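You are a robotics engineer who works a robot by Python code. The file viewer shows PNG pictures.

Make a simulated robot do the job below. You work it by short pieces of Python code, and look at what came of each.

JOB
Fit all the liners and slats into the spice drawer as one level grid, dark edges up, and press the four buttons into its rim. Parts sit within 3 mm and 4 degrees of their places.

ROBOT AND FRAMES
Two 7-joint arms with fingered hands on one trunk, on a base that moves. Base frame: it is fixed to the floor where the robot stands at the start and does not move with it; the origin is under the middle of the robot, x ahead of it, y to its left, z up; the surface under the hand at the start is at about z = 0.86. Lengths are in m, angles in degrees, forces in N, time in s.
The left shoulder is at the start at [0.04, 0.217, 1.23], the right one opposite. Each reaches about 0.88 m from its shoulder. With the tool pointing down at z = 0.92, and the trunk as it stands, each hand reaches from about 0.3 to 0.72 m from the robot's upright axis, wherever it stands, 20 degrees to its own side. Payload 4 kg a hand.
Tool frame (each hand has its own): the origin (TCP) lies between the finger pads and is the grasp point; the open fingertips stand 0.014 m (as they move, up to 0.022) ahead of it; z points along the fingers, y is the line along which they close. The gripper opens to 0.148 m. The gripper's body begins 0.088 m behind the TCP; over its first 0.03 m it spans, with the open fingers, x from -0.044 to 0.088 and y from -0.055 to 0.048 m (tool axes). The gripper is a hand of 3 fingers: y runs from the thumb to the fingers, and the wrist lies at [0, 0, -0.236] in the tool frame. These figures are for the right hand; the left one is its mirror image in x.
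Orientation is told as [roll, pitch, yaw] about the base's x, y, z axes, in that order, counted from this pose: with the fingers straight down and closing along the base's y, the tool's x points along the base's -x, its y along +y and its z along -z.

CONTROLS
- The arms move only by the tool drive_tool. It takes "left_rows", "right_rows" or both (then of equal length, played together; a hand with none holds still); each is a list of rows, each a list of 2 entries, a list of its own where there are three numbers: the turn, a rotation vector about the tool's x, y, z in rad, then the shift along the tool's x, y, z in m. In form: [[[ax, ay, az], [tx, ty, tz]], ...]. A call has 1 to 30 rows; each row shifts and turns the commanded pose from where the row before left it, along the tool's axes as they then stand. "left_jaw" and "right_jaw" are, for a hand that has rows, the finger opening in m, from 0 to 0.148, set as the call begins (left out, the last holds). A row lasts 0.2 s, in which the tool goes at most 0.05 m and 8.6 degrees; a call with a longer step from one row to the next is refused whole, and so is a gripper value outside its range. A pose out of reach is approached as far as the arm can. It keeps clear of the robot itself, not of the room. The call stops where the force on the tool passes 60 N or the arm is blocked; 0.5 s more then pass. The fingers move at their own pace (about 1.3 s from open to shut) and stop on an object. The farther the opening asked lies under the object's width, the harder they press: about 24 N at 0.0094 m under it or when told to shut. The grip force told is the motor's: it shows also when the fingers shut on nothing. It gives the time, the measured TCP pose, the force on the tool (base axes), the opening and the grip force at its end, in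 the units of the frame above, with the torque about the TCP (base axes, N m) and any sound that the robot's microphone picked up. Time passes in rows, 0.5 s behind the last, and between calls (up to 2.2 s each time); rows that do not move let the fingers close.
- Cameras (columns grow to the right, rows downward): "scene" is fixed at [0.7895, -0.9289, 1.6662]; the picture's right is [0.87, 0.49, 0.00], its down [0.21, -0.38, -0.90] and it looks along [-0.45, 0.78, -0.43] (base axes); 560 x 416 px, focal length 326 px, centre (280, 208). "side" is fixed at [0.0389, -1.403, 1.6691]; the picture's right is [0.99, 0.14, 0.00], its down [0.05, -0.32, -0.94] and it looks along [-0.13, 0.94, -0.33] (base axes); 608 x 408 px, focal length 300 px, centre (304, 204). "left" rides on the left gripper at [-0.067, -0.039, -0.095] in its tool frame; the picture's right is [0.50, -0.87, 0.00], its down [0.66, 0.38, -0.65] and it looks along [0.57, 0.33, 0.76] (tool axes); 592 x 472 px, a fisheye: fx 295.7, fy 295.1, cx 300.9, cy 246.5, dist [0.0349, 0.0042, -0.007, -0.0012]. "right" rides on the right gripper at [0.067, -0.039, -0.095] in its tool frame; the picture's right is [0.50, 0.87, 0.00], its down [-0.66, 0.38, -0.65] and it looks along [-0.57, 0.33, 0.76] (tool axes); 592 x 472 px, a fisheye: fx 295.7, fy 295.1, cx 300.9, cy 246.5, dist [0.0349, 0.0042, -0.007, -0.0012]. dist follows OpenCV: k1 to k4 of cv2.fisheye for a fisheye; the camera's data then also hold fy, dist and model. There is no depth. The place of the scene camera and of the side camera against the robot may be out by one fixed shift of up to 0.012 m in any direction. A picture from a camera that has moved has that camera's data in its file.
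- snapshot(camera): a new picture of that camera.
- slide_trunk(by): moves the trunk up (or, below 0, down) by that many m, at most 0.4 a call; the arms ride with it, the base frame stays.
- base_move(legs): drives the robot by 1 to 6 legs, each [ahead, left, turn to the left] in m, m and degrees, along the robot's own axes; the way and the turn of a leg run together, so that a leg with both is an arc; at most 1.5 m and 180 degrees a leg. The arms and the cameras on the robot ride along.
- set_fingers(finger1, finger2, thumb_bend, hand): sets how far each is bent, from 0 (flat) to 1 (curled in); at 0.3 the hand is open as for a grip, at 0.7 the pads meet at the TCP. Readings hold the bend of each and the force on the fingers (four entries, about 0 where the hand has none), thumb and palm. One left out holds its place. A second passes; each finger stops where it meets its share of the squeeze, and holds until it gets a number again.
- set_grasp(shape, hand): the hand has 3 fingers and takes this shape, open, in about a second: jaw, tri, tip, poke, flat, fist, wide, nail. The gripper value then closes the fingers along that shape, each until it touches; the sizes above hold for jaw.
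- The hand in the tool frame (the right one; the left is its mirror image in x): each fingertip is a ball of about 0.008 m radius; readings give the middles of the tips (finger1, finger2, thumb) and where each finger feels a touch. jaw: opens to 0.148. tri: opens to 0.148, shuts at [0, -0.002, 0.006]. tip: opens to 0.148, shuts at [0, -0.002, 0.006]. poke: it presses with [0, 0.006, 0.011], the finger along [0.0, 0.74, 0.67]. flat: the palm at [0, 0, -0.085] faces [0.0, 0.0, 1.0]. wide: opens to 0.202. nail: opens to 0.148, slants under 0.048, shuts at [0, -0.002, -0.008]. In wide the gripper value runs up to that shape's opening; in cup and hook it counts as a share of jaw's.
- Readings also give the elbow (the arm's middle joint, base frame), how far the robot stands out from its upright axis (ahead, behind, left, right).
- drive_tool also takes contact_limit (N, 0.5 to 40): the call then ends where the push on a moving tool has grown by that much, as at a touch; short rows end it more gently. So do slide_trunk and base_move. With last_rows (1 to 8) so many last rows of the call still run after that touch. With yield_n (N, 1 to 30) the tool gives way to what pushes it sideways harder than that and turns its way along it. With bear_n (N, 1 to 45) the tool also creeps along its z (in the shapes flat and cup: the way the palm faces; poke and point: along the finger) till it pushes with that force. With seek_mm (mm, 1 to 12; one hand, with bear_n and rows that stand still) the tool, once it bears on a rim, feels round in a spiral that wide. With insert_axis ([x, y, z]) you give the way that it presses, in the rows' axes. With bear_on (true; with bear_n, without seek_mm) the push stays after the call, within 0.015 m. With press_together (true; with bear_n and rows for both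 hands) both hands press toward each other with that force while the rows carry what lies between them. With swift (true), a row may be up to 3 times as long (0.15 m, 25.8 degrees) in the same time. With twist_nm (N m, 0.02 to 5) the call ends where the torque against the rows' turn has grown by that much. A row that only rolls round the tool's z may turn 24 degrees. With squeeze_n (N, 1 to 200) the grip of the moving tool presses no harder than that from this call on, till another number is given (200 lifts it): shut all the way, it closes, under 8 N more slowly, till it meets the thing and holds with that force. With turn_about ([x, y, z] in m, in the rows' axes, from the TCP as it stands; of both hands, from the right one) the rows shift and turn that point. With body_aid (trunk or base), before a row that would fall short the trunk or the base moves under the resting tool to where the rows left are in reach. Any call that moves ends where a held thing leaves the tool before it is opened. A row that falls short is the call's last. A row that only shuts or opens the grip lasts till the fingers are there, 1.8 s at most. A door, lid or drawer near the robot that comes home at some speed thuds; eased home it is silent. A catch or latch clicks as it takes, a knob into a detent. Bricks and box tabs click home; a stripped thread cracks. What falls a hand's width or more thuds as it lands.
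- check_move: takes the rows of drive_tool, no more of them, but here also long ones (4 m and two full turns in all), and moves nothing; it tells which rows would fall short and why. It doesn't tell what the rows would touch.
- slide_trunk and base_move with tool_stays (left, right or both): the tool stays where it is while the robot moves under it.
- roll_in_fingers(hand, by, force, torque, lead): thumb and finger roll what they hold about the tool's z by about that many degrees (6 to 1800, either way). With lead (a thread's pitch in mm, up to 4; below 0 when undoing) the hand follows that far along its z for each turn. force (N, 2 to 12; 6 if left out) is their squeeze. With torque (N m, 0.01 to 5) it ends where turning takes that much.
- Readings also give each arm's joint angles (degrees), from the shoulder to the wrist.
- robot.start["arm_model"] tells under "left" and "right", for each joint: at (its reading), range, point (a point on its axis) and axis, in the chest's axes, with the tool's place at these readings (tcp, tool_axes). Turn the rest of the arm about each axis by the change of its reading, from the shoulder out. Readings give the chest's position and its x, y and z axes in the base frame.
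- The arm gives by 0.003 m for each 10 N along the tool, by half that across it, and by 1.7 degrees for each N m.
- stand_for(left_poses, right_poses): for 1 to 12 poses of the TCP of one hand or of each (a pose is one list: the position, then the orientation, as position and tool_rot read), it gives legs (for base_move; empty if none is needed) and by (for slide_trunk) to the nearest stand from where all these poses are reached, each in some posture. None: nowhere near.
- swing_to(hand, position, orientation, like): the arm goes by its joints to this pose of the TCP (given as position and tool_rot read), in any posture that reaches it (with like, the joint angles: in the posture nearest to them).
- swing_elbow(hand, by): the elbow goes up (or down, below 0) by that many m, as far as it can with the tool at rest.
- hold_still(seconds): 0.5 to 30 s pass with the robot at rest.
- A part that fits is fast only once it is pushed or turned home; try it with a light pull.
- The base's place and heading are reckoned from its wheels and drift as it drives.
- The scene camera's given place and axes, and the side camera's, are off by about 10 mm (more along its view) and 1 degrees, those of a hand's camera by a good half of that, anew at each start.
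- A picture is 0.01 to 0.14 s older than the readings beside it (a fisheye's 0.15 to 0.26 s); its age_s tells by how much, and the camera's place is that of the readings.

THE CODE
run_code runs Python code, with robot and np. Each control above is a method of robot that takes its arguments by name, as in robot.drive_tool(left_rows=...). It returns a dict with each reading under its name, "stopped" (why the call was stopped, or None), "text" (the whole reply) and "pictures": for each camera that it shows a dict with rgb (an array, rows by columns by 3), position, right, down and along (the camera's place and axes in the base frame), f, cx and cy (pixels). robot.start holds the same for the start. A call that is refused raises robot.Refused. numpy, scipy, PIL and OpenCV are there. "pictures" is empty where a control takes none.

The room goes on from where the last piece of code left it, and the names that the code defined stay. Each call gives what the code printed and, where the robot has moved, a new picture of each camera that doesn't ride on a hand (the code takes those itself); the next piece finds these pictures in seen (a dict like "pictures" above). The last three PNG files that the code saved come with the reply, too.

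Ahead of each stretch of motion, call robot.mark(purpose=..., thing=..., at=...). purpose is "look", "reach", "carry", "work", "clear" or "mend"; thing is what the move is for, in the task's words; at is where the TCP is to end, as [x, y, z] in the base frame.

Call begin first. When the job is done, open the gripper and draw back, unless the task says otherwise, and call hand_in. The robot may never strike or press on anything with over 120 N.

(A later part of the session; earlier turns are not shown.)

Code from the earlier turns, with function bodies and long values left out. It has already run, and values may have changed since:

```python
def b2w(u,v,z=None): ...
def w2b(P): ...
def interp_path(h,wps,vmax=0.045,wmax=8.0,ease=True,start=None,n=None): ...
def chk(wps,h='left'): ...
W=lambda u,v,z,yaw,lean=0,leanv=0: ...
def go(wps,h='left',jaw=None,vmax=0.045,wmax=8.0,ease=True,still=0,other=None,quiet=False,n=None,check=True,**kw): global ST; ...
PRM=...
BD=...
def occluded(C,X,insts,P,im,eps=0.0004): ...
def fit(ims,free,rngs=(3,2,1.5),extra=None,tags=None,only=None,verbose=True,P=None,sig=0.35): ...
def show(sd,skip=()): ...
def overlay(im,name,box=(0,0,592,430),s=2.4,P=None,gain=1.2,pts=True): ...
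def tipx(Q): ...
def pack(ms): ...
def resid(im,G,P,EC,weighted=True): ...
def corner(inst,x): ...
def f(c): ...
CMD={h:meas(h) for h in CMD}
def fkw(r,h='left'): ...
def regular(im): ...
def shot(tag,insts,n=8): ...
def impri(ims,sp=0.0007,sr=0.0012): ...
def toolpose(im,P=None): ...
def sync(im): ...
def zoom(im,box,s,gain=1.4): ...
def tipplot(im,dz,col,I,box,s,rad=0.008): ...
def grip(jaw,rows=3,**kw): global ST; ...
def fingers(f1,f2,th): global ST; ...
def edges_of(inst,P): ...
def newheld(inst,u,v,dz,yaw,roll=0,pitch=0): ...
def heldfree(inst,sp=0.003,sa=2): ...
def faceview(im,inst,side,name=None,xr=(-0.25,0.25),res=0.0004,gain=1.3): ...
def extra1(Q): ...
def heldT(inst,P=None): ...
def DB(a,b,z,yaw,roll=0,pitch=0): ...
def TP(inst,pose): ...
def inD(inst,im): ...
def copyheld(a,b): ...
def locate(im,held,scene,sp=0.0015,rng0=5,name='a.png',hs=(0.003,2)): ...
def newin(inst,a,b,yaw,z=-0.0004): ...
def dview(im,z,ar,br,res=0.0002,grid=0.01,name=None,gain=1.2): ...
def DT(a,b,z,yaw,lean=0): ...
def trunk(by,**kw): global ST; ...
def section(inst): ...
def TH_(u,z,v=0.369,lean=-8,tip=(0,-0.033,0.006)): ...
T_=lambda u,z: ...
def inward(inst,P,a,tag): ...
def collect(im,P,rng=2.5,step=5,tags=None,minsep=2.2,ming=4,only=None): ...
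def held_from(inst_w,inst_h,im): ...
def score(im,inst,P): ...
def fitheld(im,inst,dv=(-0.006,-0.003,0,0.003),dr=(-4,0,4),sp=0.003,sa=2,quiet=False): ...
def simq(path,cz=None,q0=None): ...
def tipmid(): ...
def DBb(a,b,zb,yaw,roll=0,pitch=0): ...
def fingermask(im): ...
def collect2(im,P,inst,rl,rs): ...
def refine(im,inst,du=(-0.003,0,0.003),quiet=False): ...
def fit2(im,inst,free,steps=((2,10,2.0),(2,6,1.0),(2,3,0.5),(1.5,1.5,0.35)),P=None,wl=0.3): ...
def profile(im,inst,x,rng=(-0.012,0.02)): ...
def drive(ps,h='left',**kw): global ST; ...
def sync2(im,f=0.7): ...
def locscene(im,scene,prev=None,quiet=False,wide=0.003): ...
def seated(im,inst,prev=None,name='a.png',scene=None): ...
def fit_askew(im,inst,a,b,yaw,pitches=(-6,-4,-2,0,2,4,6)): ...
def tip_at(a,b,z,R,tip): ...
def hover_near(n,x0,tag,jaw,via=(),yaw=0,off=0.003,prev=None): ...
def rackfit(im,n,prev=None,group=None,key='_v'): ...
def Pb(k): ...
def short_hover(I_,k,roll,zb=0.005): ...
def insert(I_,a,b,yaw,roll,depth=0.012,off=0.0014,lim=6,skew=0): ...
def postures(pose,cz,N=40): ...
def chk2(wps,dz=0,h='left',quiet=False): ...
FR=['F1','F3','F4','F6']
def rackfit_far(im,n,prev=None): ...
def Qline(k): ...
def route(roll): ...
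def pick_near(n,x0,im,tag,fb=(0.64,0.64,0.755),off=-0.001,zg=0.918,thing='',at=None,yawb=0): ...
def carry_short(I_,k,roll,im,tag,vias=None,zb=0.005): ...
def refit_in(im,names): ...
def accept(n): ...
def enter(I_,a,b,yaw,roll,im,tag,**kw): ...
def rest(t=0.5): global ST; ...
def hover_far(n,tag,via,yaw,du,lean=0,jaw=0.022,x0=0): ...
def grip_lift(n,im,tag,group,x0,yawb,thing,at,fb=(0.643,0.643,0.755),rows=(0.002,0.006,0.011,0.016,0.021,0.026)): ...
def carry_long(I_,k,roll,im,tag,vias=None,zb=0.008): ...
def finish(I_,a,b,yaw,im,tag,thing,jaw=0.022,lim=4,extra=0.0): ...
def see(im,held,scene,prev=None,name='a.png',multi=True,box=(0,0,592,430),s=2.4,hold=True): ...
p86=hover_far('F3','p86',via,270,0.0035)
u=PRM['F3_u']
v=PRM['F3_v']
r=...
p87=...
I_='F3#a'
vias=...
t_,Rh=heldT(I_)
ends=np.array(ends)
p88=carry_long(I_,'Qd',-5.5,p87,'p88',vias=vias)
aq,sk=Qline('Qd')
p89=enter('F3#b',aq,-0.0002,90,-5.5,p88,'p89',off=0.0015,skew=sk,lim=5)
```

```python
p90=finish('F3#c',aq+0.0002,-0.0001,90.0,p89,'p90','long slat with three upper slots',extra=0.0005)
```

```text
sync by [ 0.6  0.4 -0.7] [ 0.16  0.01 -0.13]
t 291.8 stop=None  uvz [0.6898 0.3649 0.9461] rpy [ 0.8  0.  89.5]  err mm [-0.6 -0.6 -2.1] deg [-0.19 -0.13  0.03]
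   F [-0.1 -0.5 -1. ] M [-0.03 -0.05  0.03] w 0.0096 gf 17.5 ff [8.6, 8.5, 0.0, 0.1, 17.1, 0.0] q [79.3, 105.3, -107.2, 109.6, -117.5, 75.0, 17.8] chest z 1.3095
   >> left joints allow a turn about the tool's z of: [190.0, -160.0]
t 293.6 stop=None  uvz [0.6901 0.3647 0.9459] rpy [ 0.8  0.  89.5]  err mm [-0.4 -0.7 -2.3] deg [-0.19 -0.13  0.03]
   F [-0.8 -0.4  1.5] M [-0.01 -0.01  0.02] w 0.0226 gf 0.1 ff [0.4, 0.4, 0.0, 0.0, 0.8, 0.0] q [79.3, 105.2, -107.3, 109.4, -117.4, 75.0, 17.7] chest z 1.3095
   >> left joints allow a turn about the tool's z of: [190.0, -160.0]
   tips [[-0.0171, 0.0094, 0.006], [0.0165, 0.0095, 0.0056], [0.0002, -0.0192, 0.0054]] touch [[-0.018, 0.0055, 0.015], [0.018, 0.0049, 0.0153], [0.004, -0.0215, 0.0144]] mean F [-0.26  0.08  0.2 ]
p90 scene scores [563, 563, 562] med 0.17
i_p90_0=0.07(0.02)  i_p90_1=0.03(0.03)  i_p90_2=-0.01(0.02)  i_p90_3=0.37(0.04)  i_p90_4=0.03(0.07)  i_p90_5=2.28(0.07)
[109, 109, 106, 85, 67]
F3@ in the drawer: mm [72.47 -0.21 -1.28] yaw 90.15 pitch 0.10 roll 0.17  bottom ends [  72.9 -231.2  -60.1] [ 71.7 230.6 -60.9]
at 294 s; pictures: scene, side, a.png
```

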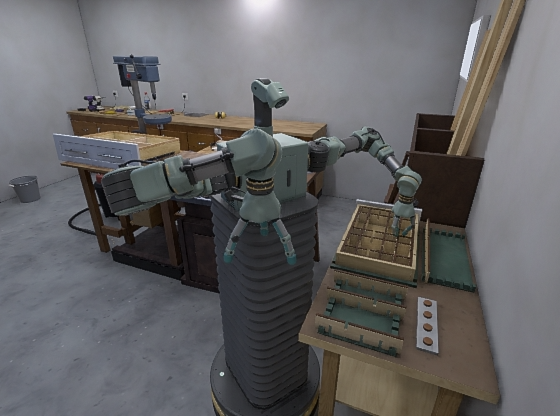

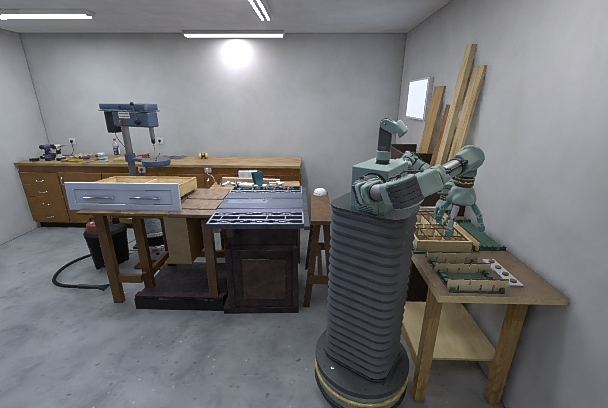

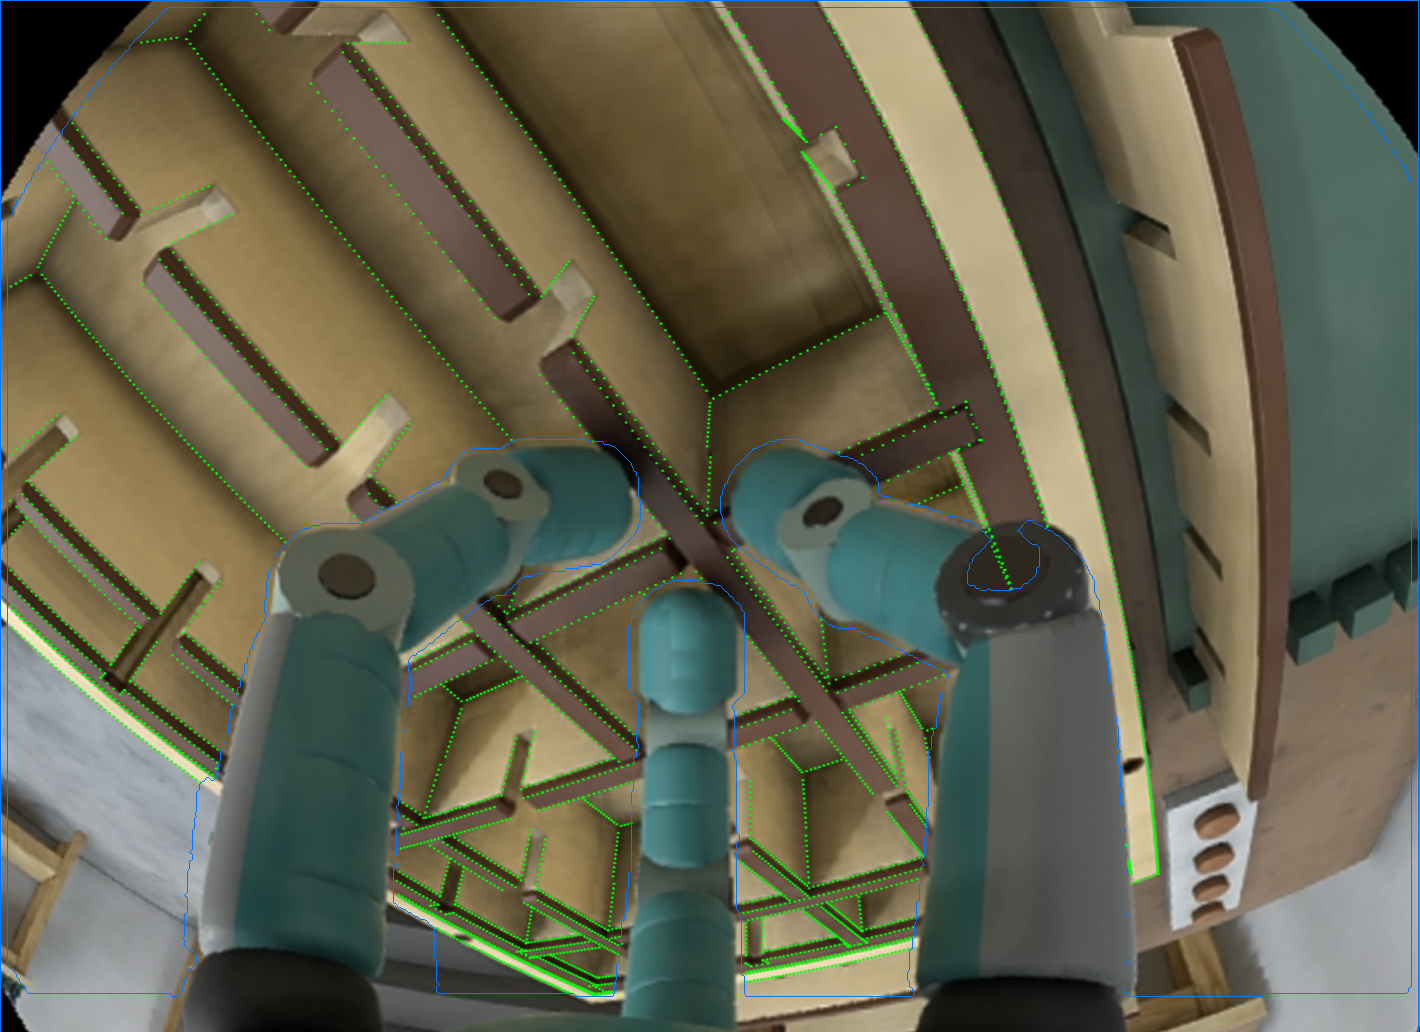

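```python
accept('F3@'); sync2(p90,0.4)
robot.mark(purpose='reach',thing='short slat with one upper slot',at=[float(x) for x in b2w(0.613,-0.098,0.918)])
p0,R_=CMD['left']
PRM['N8_v']=0.0075; PRM['N8_roll']=3.4
p91=hover_near('N5',0.0,'p91',0.022,via=[(p0+b2w(-0.003,-0.008,0.02),R_),W(0.655,0.17,0.982,50),W(0.625,0.0,0.98,12)],off=0.0035)
```

```text
sync by [-0.  -0.2 -0. ] [-0.04 -0.03  0.02]
t 297.7 stop=None  uvz [ 0.613  -0.0984  0.946 ] rpy [-0.1  0.3 -0.1]  err mm [-0.  -1.7 -1. ] deg [-0.1   0.3   0.05]
   F [-0.3 -0.9  0.9] M [ 0.04 -0.02  0.01] w 0.0215 gf 0.1 ff [0.0, 0.0, 0.0, 0.0, 0.1, 0.0] q [79.3, 37.9, -102.5, 116.1, -133.5, 91.6, -2.1] chest z 1.317
   >> left joints allow a turn about the tool's z of: [190.0, -200.0]
p91 scene scores [433, 433, 433] med 0.22
i_p91_0=-0.02(0.02)  i_p91_1=-0.14(0.04)  i_p91_2=0.18(0.02)  i_p91_3=0.79(0.12)  i_p91_4=-0.97(0.04)  i_p91_5=2.29(0.05)
N1 -240.7 roll 2.0; N5 -101.1 roll -4.9; N8 7.5 roll 3.4;
[[-0.0171, 0.0094, 0.006], [0.0169, 0.0096, 0.0063], [0.0002, -0.0192, 0.0054]]
at 298 s; pictures: scene, side, a.png
```

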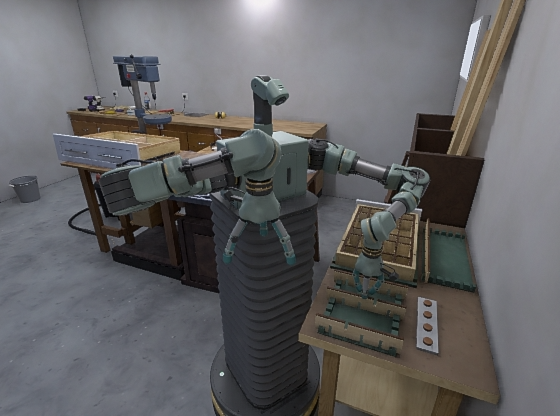

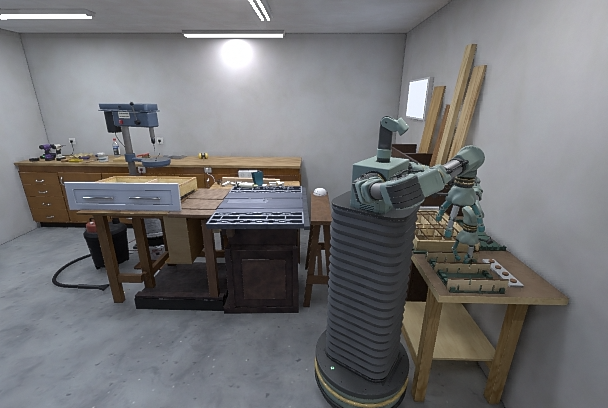

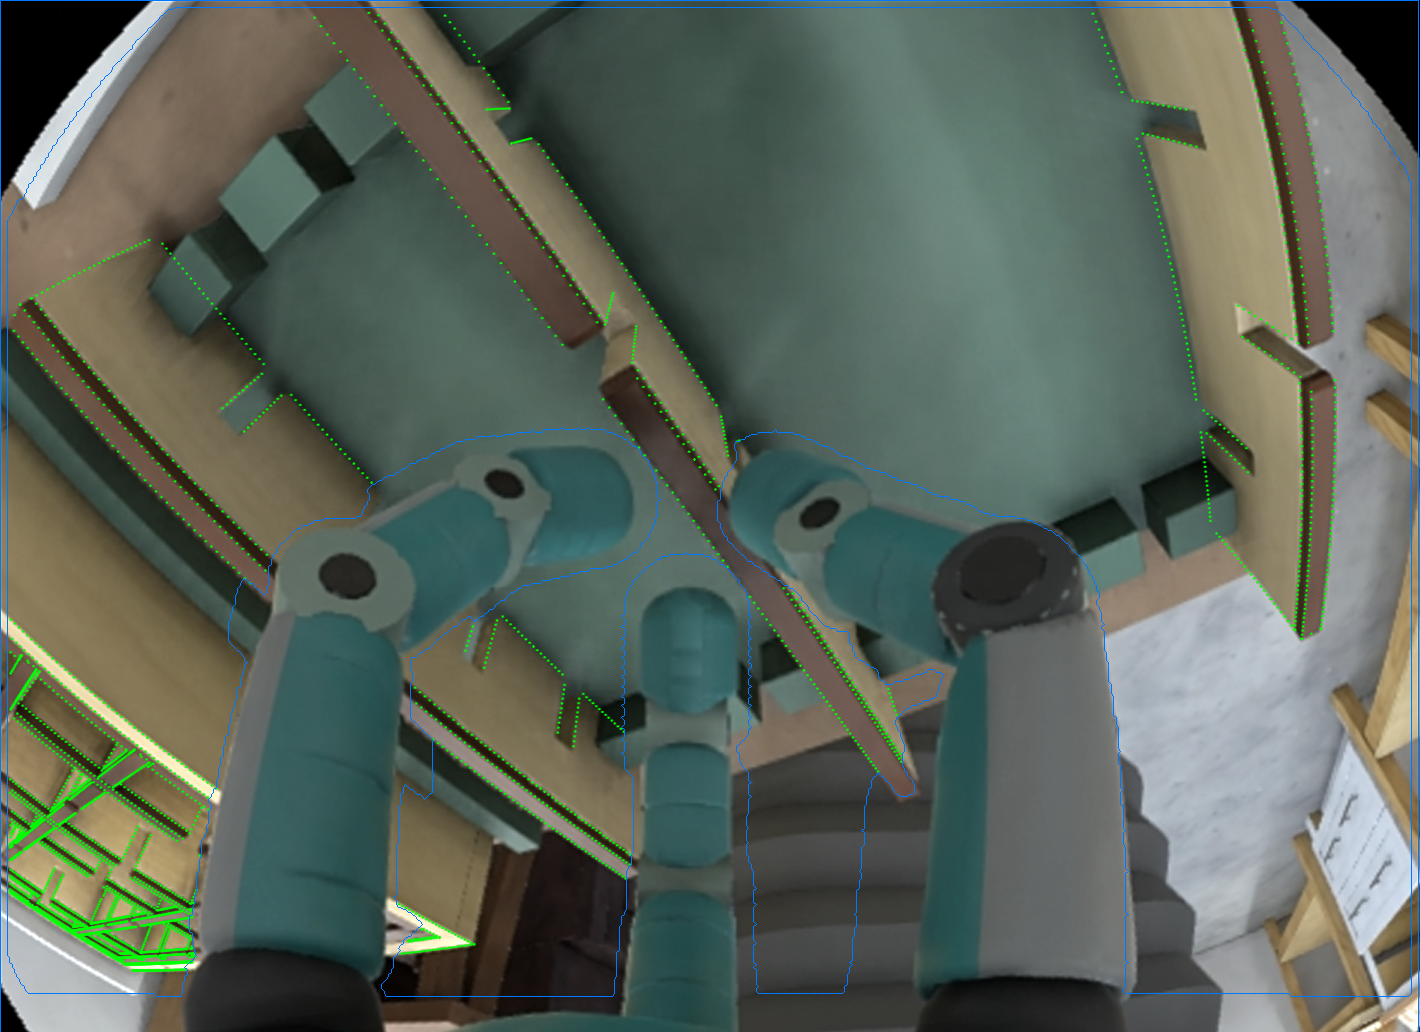

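```python
p92=pick_near('N5',0.0,p91,'p92',fb=(0.643,0.643,0.755),off=0.003,zg=0.918,thing='short slat with one upper slot',at=DT(0,PRM['P2'],0.015,180)[0],yawb=180)
```

```text
sync by [ 0.3 -1.7  0.7] [-0.07  0.09  0.2 ]
t 299.4 stop=None  uvz [ 0.6132 -0.0979  0.9171] rpy [-0.1  0.3 -0.1]  err mm [ 0.1  0.2 -0.9] deg [-0.1   0.3   0.05]
   F [-0.5  0.1  0. ] M [ 0.02 -0.    0.05] w 0.0215 gf 0.0 ff [0.0, 0.1, 0.0, 0.0, 0.0, 0.0] q [76.0, 37.1, -103.5, 113.6, -135.8, 89.1, -1.7] chest z 1.317
   >> left joints allow a turn about the tool's z of: [190.0, -200.0]
t 300.7 stop=None  uvz [ 0.6135 -0.0989  0.9159] rpy [ 0.1  0.2 -0.3]  err mm [ 0.4 -0.8 -2.1] deg [ 0.1   0.2  -0.15]
   F [ 0.  -2.4 -0.1] M [-0.05 -0.   -0.03] w 0.0094 gf 20.6 ff [9.9, 9.6, 0.0, 0.0, 21.7, 0.1] q [75.9, 37.1, -103.5, 113.7, -136.0, 89.0, -1.9] chest z 1.317
   bend [0.63, 0.63, 0.72] tips [[-0.0176, 0.0132, 0.0062], [0.0172, 0.0129, 0.0062], [-0.0002, -0.003, 0.0033]] touch [[-0.0167, 0.0088, 0.0066], [0.0166, 0.0082, 0.0054], [0.0004, 0.0001, 0.0048]]
relief -2.4186586722810635
t 303.0 stop=None  uvz [ 0.613  -0.1004  0.9942] rpy [ 0.   0.2 -0.5]  err mm [-0.1 -0.3 -1.8] deg [ 0.    0.2  -0.35]
   F [-0.3  0.2 -0.7] M [ 0.01 -0.02  0.  ] w 0.0095 gf 20.3 ff [10.3, 10.5, 0.0, 0.0, 20.7, 0.0] q [84.8, 38.6, -100.4, 119.2, -129.4, 95.8, -3.6] chest z 1.3171
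   >> left joints allow a turn about the tool's z of: [180.0, -200.0]
[0.63, 0.63, 0.72] [[-0.0175, 0.0139, 0.0055], [0.0172, 0.0129, 0.0062], [-0.0002, -0.003, 0.0033]] [[-0.0173, 0.0079, 0.0054], [0.0168, 0.0084, 0.0048], [0.0003, -0.0008, 0.0047]]
p92 scene scores [324, 324] med 0.19
i_p92_0=-0.13(0.03)  i_p92_1=-0.11(0.05)  i_p92_2=0.08(0.03)  i_p92_3=0.01(0.18)  i_p92_4=-0.51(0.11)  i_p92_5=-1.82(0.08)
held scores [82, 82]
N5#a_u=0.14(0.07)  N5#a_v=6.88(0.12)  N5#a_dz=9.00(0.23)  N5#a_yaw=179.98(0.05)  N5#a_roll=5.27(0.11)  N5#a_pitch=-1.10(0.11)
N5#a in the drawer: mm [   0.63 -457.73   67.69] yaw 179.85 pitch -1.22 roll 5.43  bottom ends [ 130.9 -463.7    6. ] [-132.1 -463.    11.6]
at 303 s; pictures: scene, side, a.png
```

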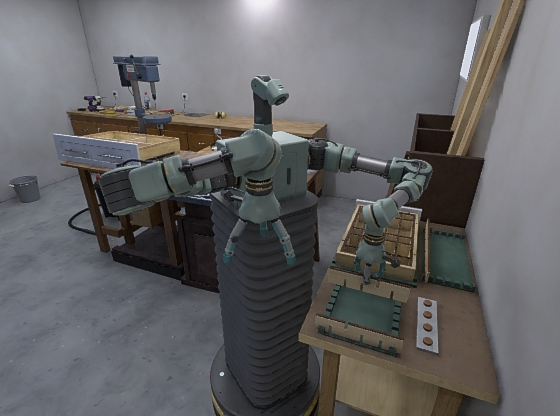

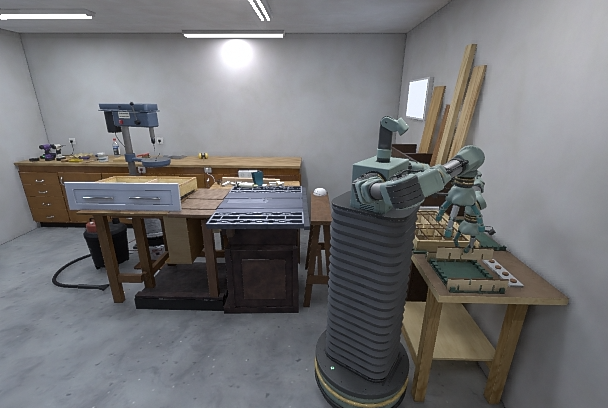

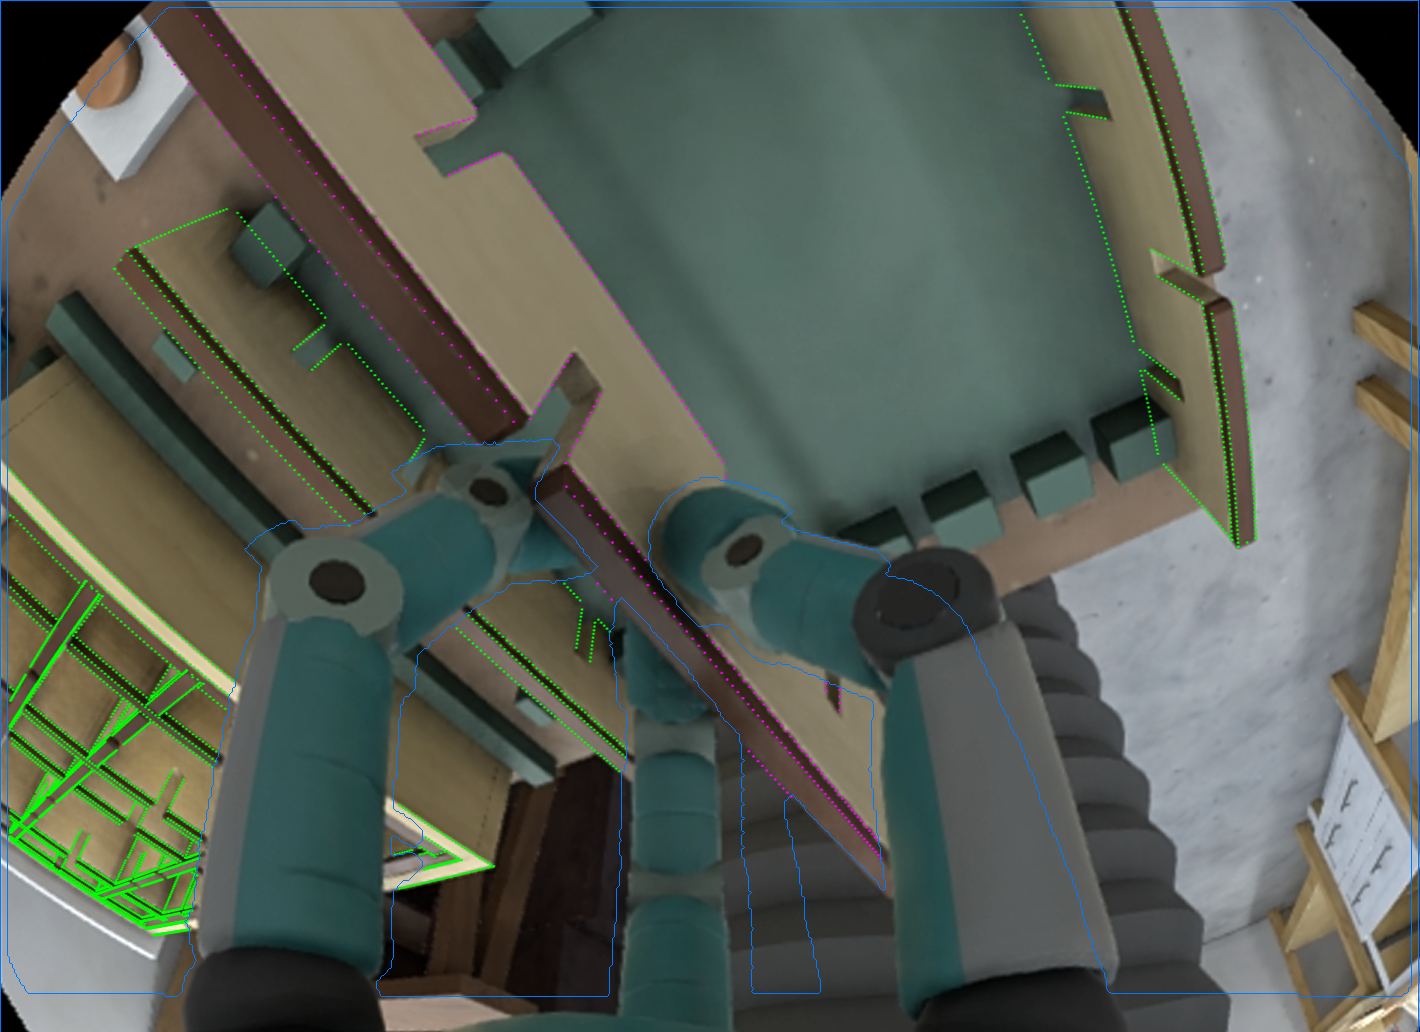

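```python
I_='N5#a'
vias=[W(0.622,-0.055,1.01,8),W(0.645,0.15,1.012,68),W(0.635,0.30,1.012,122),TP(I_,DBb(0.002,PRM['P2']-0.025,0.018,-5,roll=5))]
p93=carry_short(I_,'P2',5.5,p92,'p93',vias=vias,zb=0.008)
refit_in(p93,['N3@','N7@','N4@','F6@','N6@','N2@','F4@','F3@','N9@']); inD('N5#b',p93)
```

```text
sync by [-0.   0.2 -2.7] [-0.09  0.07 -0.17]
t 309.1 stop=None  uvz [0.6174 0.4805 0.9917] rpy [ -0.3  -1.1 179.5]  err mm [1.4 1.3 1. ] deg [ 0.07 -0.   -0.22]
   F [-0.4  0.  -1.3] M [-0.03 -0.02 -0.02] w 0.0094 gf 20.3 ff [10.1, 10.1, 0.0, 0.0, 20.1, 0.0] q [86.3, 125.5, -104.8, 108.2, -119.2, 87.3, 81.0] chest z 1.3107
   >> left joints allow a turn about the tool's z of: [260.0, -120.0]
p93 scene scores [500, 499] med 0.19
i_p93_0=0.01(0.03)  i_p93_1=0.03(0.04)  i_p93_2=-0.00(0.02)  i_p93_3=-2.94(0.09)  i_p93_4=-0.75(0.09)  i_p93_5=1.29(0.09)
held scores [72, 72]
N5#b_u=0.34(0.08)  N5#b_v=6.93(0.12)  N5#b_dz=8.56(0.25)  N5#b_yaw=179.97(0.06)  N5#b_roll=5.36(0.13)  N5#b_pitch=-1.06(0.12)
N5#b in the drawer: mm [ -2.01 108.42  69.17] yaw -0.23 pitch 0.08 roll 5.73  bottom ends [-133.6  114.9   10.4] [129.5 113.8  10.1]
[0.63, 0.63, 0.72] [[-0.0175, 0.0139, 0.0055], [0.0172, 0.0129, 0.0062], [-0.0002, -0.003, 0.0033]]
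p93 792 median |r| 0.15 px
N3@ a0.8 b-232.7 y0.02  N7@ a0.4 b232.6 y0.00  N4@ a0.6 b-8.5 y0.02  F6@ a17.0 b-0.1 y0.01  N6@ a0.5 b167.5 y0.03  N2@ a0.7 b-175.4 y-0.02  F4@ a-81.1 b-0.3 y0.03  F3@ a72.5 b-0.2 y0.06  N9@ a1.1 b-67.8 y0.02
N5#b in the drawer: mm [ -1.79 108.46  69.29] yaw -0.25 pitch 0.13 roll 5.75  bottom ends [-133.4  115.    10.7] [129.6 113.8  10.1]
at 309 s; pictures: scene, side, a.png
```

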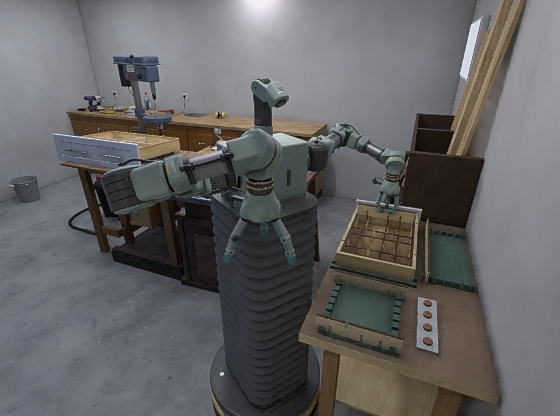

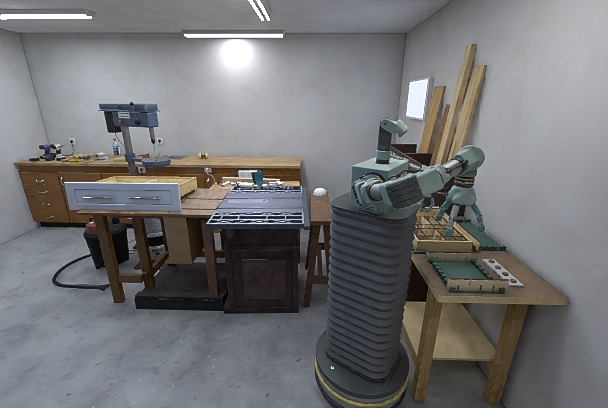

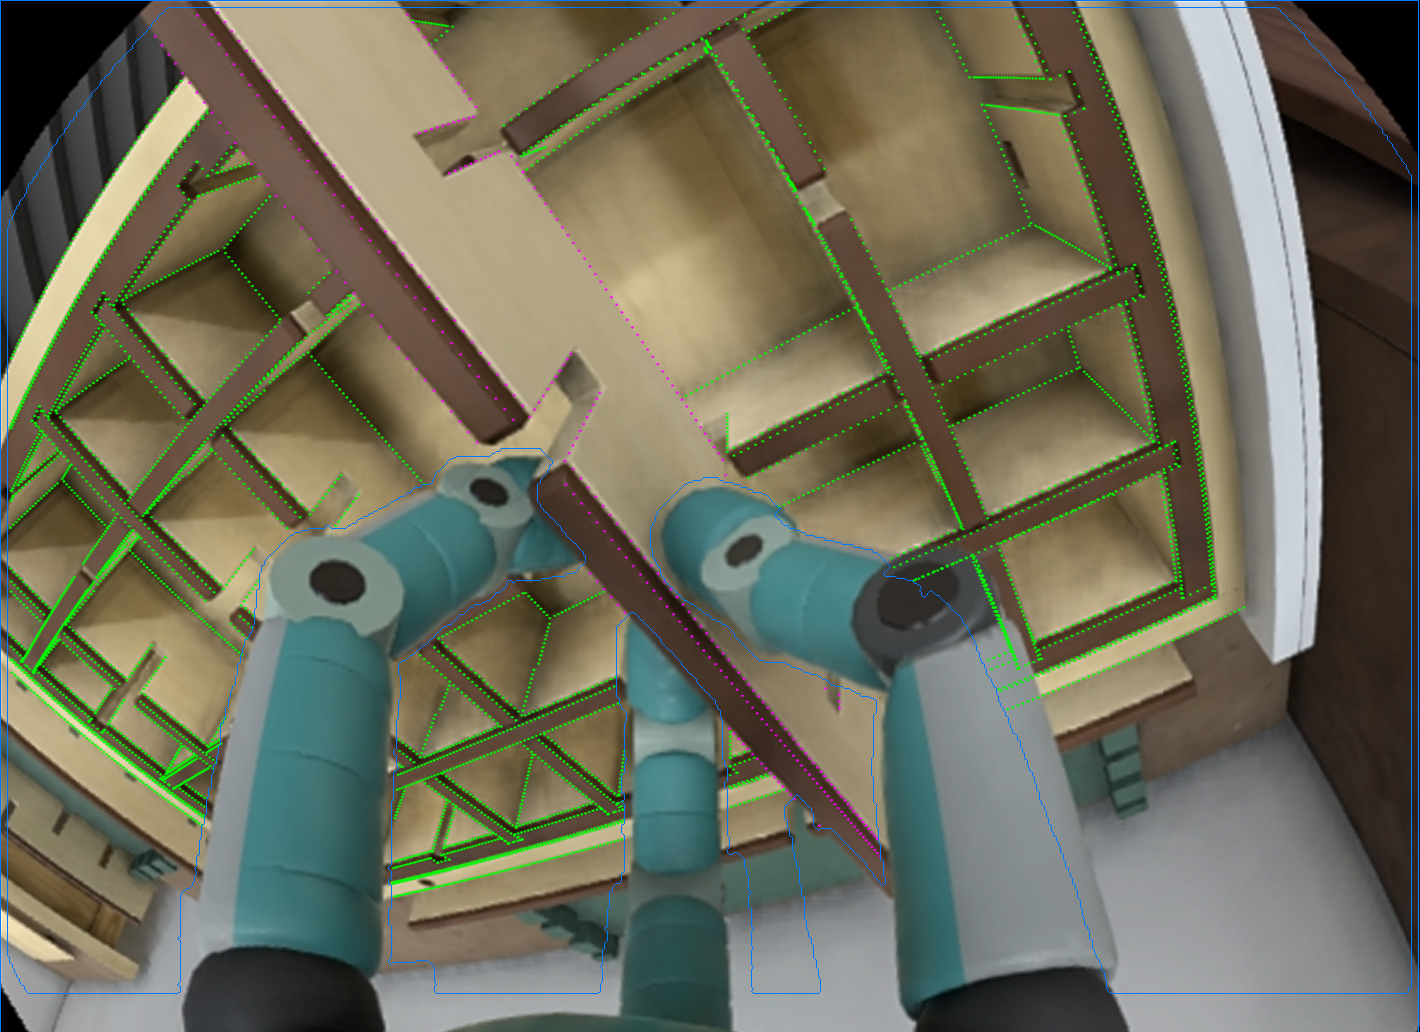

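```python
import inspect
p94=enter('N5#b',0.0003,PRM['P2']-0.0002,0,5.5,p93,'p94')
```

```text
sync by [-1.7  1.1  2.5] [ 0.15  0.08 -0.22]
t 312.1 stop=None  uvz [0.6192 0.4812 0.9714] rpy [  4.1  -0.9 179.8]  err mm [ 3.  -0.1  0.5] deg [-0.11 -0.16  0.16]
   F [-0.2  0.4 -0.7] M [ 0.02  0.01 -0.04] w 0.0094 gf 20.2 ff [10.1, 10.1, 0.0, 0.0, 20.3, 0.1] q [89.7, 125.2, -109.7, 103.4, -114.4, 83.7, 77.2] chest z 1.3107
   >> left joints allow a turn about the tool's z of: [250.0, -130.0]
p94 scene scores [590, 590, 590] med 0.19
i_p94_0=0.61(0.02)  i_p94_1=0.29(0.03)  i_p94_2=0.07(0.02)  i_p94_3=-2.72(0.07)  i_p94_4=-0.58(0.06)  i_p94_5=1.41(0.06)
held scores [70, 69]
N5#c_u=0.34(0.08)  N5#c_v=6.87(0.12)  N5#c_dz=8.52(0.23)  N5#c_yaw=179.90(0.06)  N5#c_roll=5.62(0.16)  N5#c_pitch=-0.93(0.11)
N5#c in the drawer: mm [ -0.22 109.23  48.67] yaw 0.11 pitch 0.26 roll 2.21  bottom ends [-132.   111.3   -9.9] [131.  111.8 -11.1]
[0.63, 0.63, 0.72] [[-0.0175, 0.0139, 0.0055], [0.0172, 0.0129, 0.0062], [-0.0002, -0.003, 0.0033]]
at 312 s; pictures: scene, side, a.png
```

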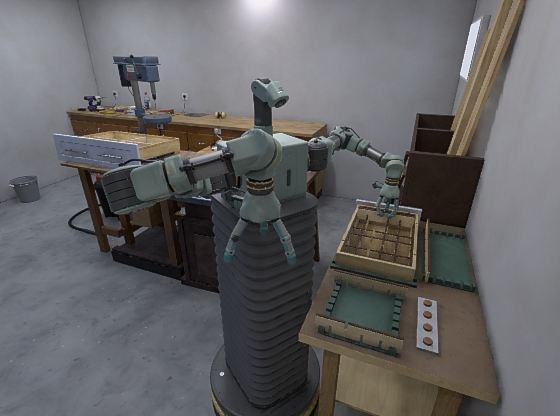

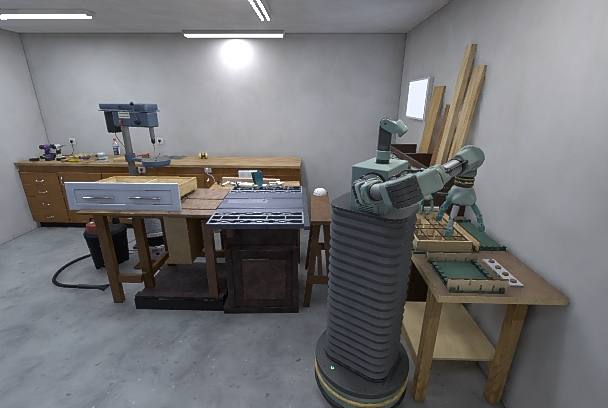

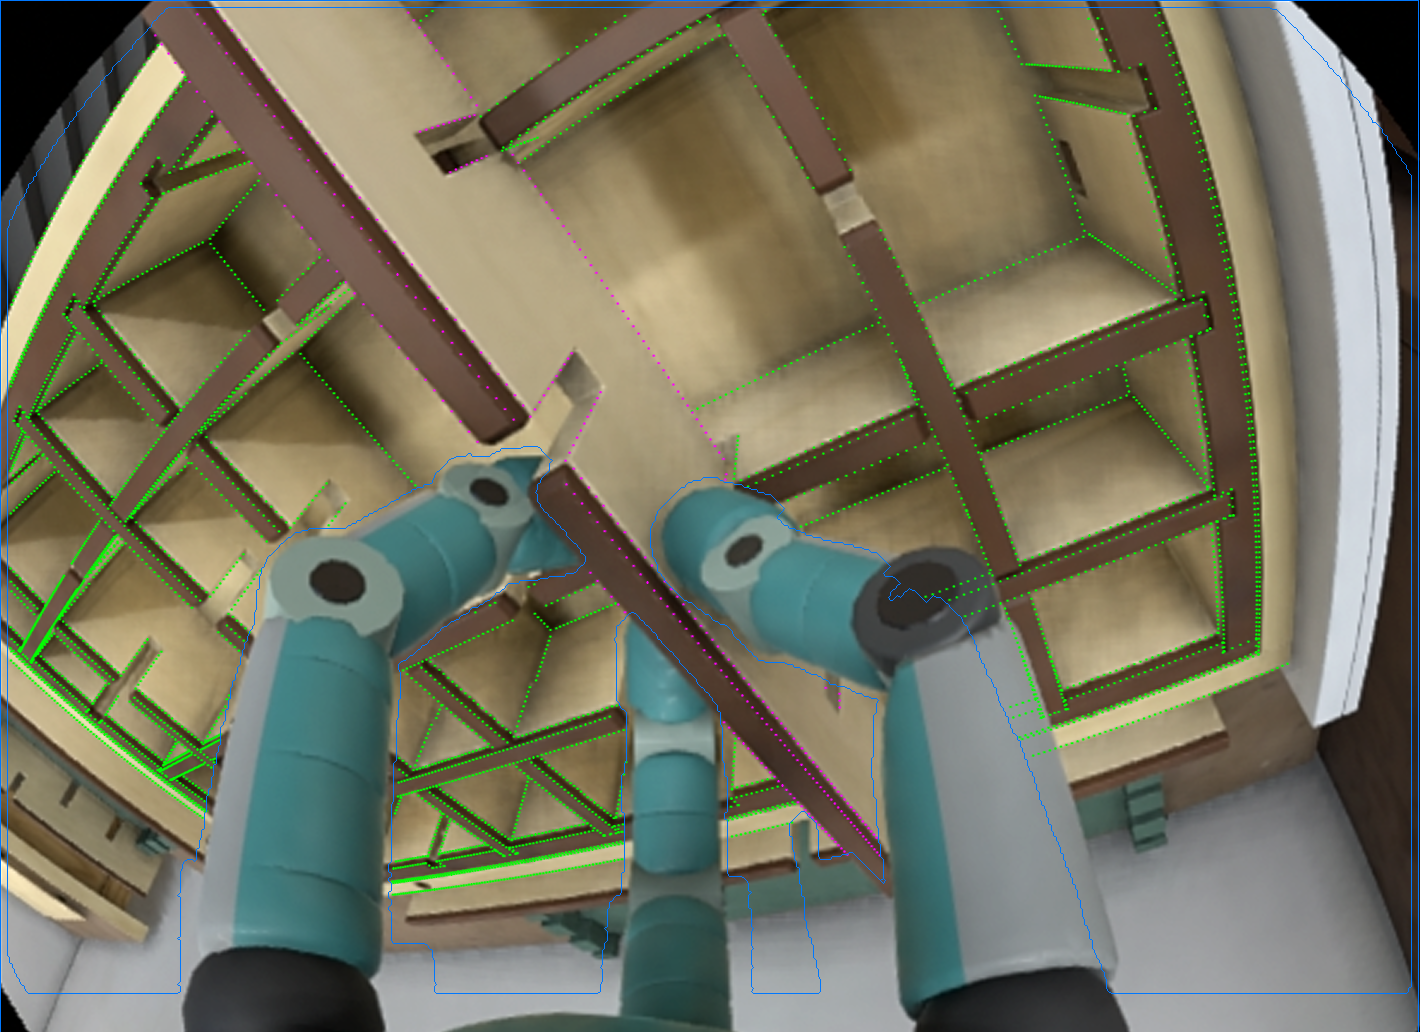

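```python
p95=finish('N5#c',0.0002,PRM['P2']-0.0002,0,p94,'p95','short slat with one upper slot',extra=0.0005)
```

```text
sync by [-0.4 -0.5  1.1] [0.41 0.09 0.13]
t 313.7 stop=None  uvz [0.6177 0.482  0.9461] rpy [  6.1  -0.9 179.8]  err mm [ 1.5 -0.4 -1.5] deg [-0.48 -0.03  0.11]
   F [ 0.2  0.4 -1.5] M [ 0.01 -0.01 -0.04] w 0.0094 gf 20.1 ff [10.0, 10.3, 0.0, 0.0, 20.4, 0.0] q [92.8, 124.6, -115.1, 100.1, -112.0, 79.9, 75.6] chest z 1.3107
   >> left joints allow a turn about the tool's z of: [250.0, -130.0]
t 315.1 stop=None  uvz [0.6197 0.4814 0.9476] rpy [  6.1  -0.9 179.8]  err mm [ 3.6 -1.  -0. ] deg [-0.48 -0.03  0.11]
   F [ 0.4 -0.1 -0.2] M [-0.03  0.03  0.01] w 0.0236 gf 0.1 ff [0.1, 0.1, 0.0, 0.1, 0.1, 0.1] q [92.8, 124.5, -115.0, 100.0, -112.0, 79.9, 75.6] chest z 1.3107
   >> left joints allow a turn about the tool's z of: [250.0, -130.0]
   tips [[-0.0164, 0.0109, 0.0053], [0.0171, 0.0112, 0.006], [0.0001, -0.0179, 0.0049]] touch None mean F [ 0.15  0.16 -0.29]
p95 scene scores [630, 628, 628] med 0.19
i_p95_0=0.01(0.02)  i_p95_1=0.12(0.03)  i_p95_2=0.03(0.02)  i_p95_3=-2.76(0.04)  i_p95_4=-0.33(0.05)  i_p95_5=1.05(0.05)
[109, 108, 108, 104, 15]
N5@ in the drawer: mm [  0.73 110.84  -1.37] yaw 0.18 pitch -0.04 roll 0.18  bottom ends [-130.8  110.6  -60.7] [132.3 111.4 -60.5]
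at 315 s; pictures: scene, side, a.png
```

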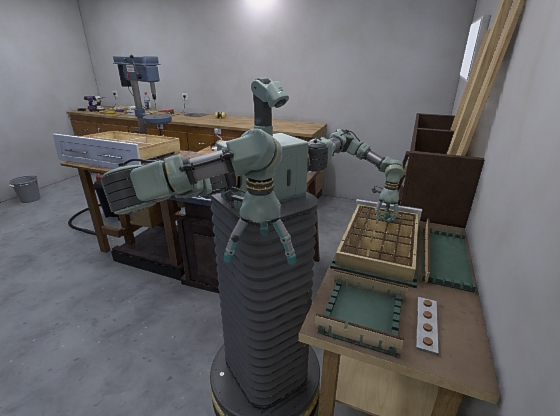

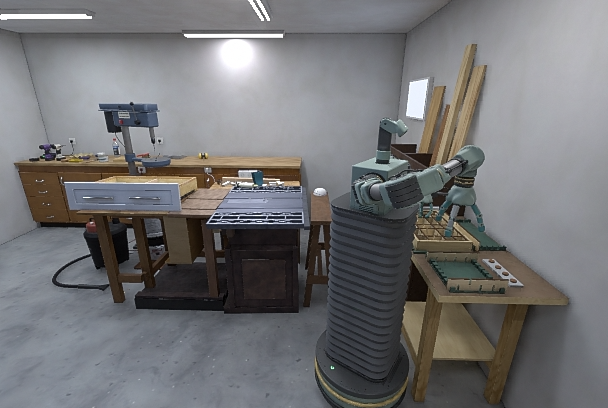

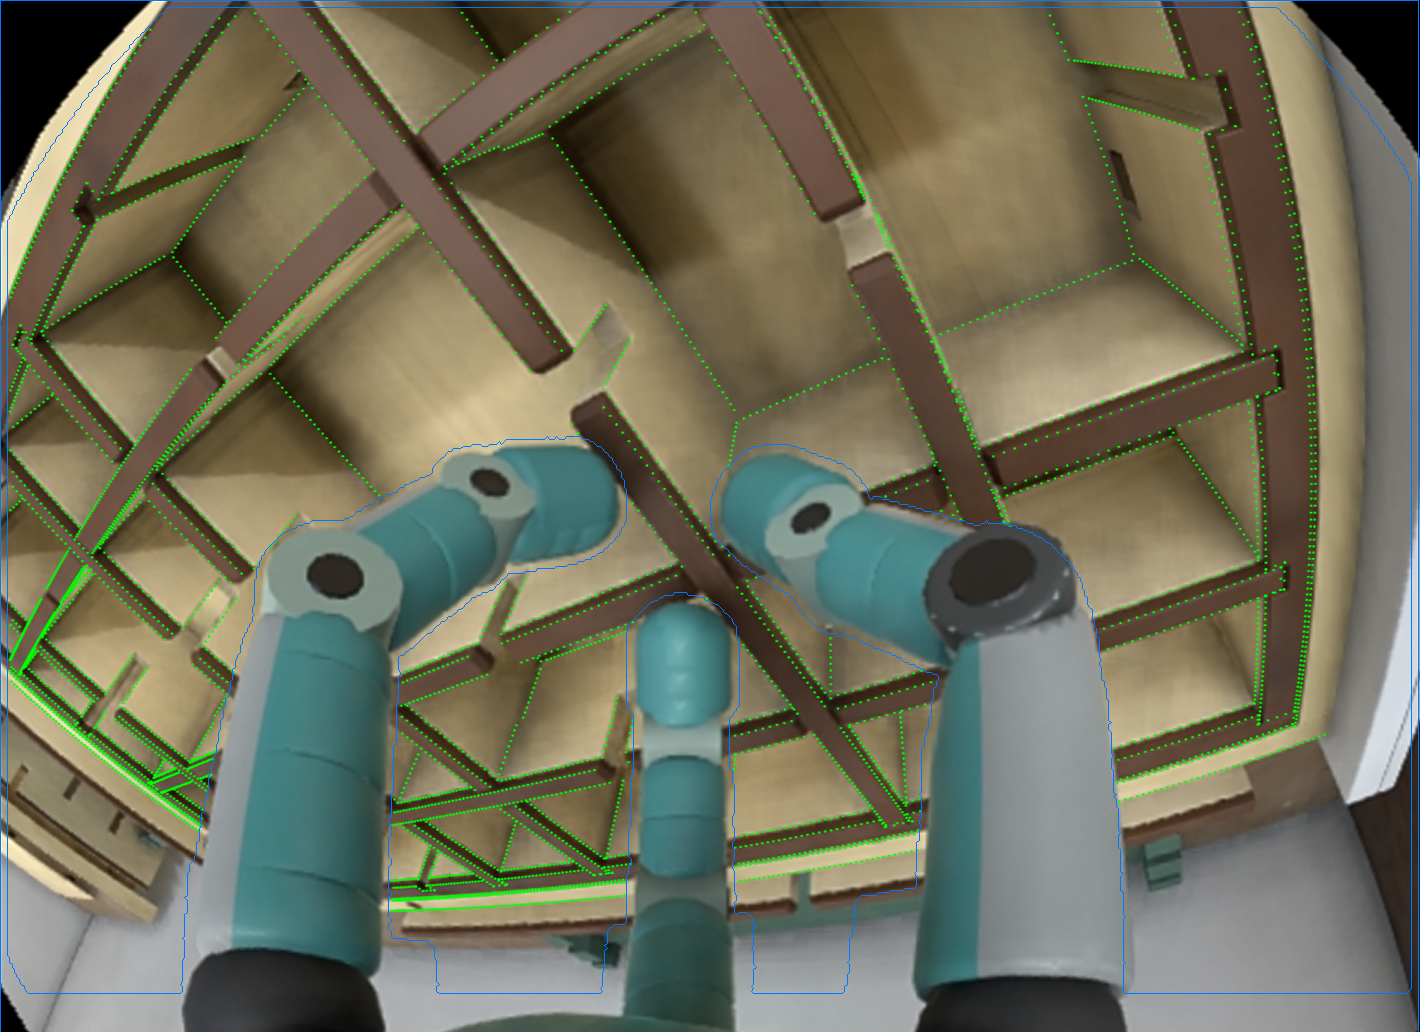

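```python
accept('N5@'); sync2(p95,0.4)
for n in ['N1','N8','F1']:
    print({k:round(v,4) for k,v in PRM.items() if k.startswith(n+'_')}); print(BD[n])
p0,R_=CMD['left']
n='N1'
via=[(p0+b2w(0,-0.01,0.02),R_),W(0.638,0.30,0.985,140),W(0.638,0.165,0.985,100),W(0.64,-0.05,0.985,45)]
tgt=W(PRM[n+'_u'],PRM[n+'_v']+0.0035,0.947,-0.15)
print(chk(via+[W(PRM[n+'_u'],PRM[n+'_v']+0.0035+0.015,0.962,0),tgt]))
```

```text
sync by [ 0.1 -0.1 -0. ] [-0.16  0.03  0.04]
{'N1_u': 0.6131, 'N1_v': -0.2407, 'N1_yaw': -0.0883, 'N1_dz': 0.0, 'N1_roll': 1.9909, 'N1_pitch': 0.0}
{'kind': 'NS', 'up': ['Qb']}
{'N8_u': 0.6132, 'N8_v': 0.0075, 'N8_yaw': -0.1823, 'N8_dz': 0.0, 'N8_roll': 3.4, 'N8_pitch': 0.0}
{'kind': 'NS', 'up': []}
{'F1_u': 0.8144, 'F1_v': 0.364, 'F1_yaw': 89.6911, 'F1_dz': 0.0, 'F1_roll': -0.2473, 'F1_pitch': 0.0}
{'kind': 'LS', 'up': ['P3']}
every row is in reach
left fingertips at the last pose, as now bent (base frame): [[0.655, -0.149, 0.944], [0.622, -0.153, 0.944], [0.642, -0.179, 0.945]]
every row is in reach
left fingertips at the last pose, as now bent (base frame): [[0.655, -0.149, 0.944], [0.622, -0.153, 0.944], [0.642, -0.179, 0.945]]
at 315 s; pictures: scene, side
```

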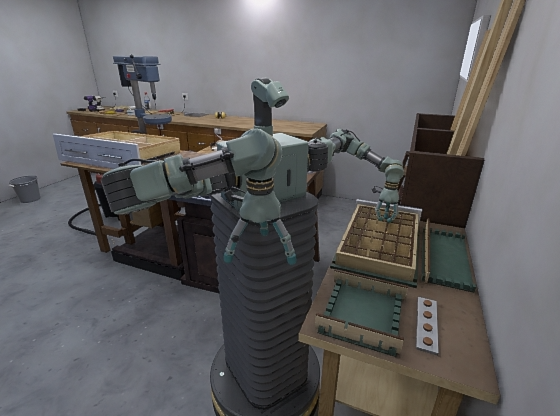

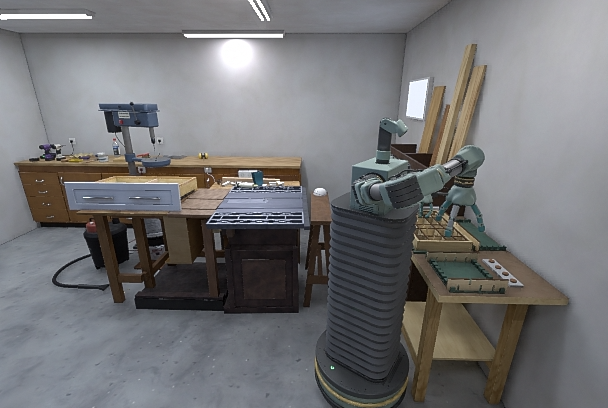

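```python
n='N1'
robot.mark(purpose='reach',thing='short slat with one upper slot',at=[float(x) for x in b2w(PRM[n+'_u'],PRM[n+'_v'],0.918)])
p96=hover_near(n,0.0,'p96',0.022,via=via,off=0.0035)
```

```text
t 321.4 stop=None  uvz [ 0.615  -0.2373  0.9499] rpy [-0.2 -0.1 -0.1]  err mm [ 1.9 -0.1  2.9] deg [-0.2  -0.1   0.05]
   F [-0.4  0.2  1.2] M [-0.   -0.03 -0.01] w 0.024 gf 0.1 ff [0.0, 0.0, 0.0, 0.1, 0.0, 0.0] q [86.6, 16.0, -109.7, 91.2, -117.8, 81.8, -2.8] chest z 1.3187
   >> left joints allow a turn about the tool's z of: [170.0, -200.0]
p96 scene scores [236, 236, 236] med 0.15
i_p96_0=-0.13(0.05)  i_p96_1=-0.14(0.09)  i_p96_2=0.14(0.04)  i_p96_3=-0.22(0.25)  i_p96_4=-1.17(0.07)  i_p96_5=2.61(0.27)
N1 -240.6 roll -0.3; N8 7.5 roll 3.4;
[[-0.017, 0.0098, 0.0056], [0.0168, 0.0104, 0.006], [0.0, -0.0191, 0.0057]]
at 321 s; pictures: scene, side, a.png
```

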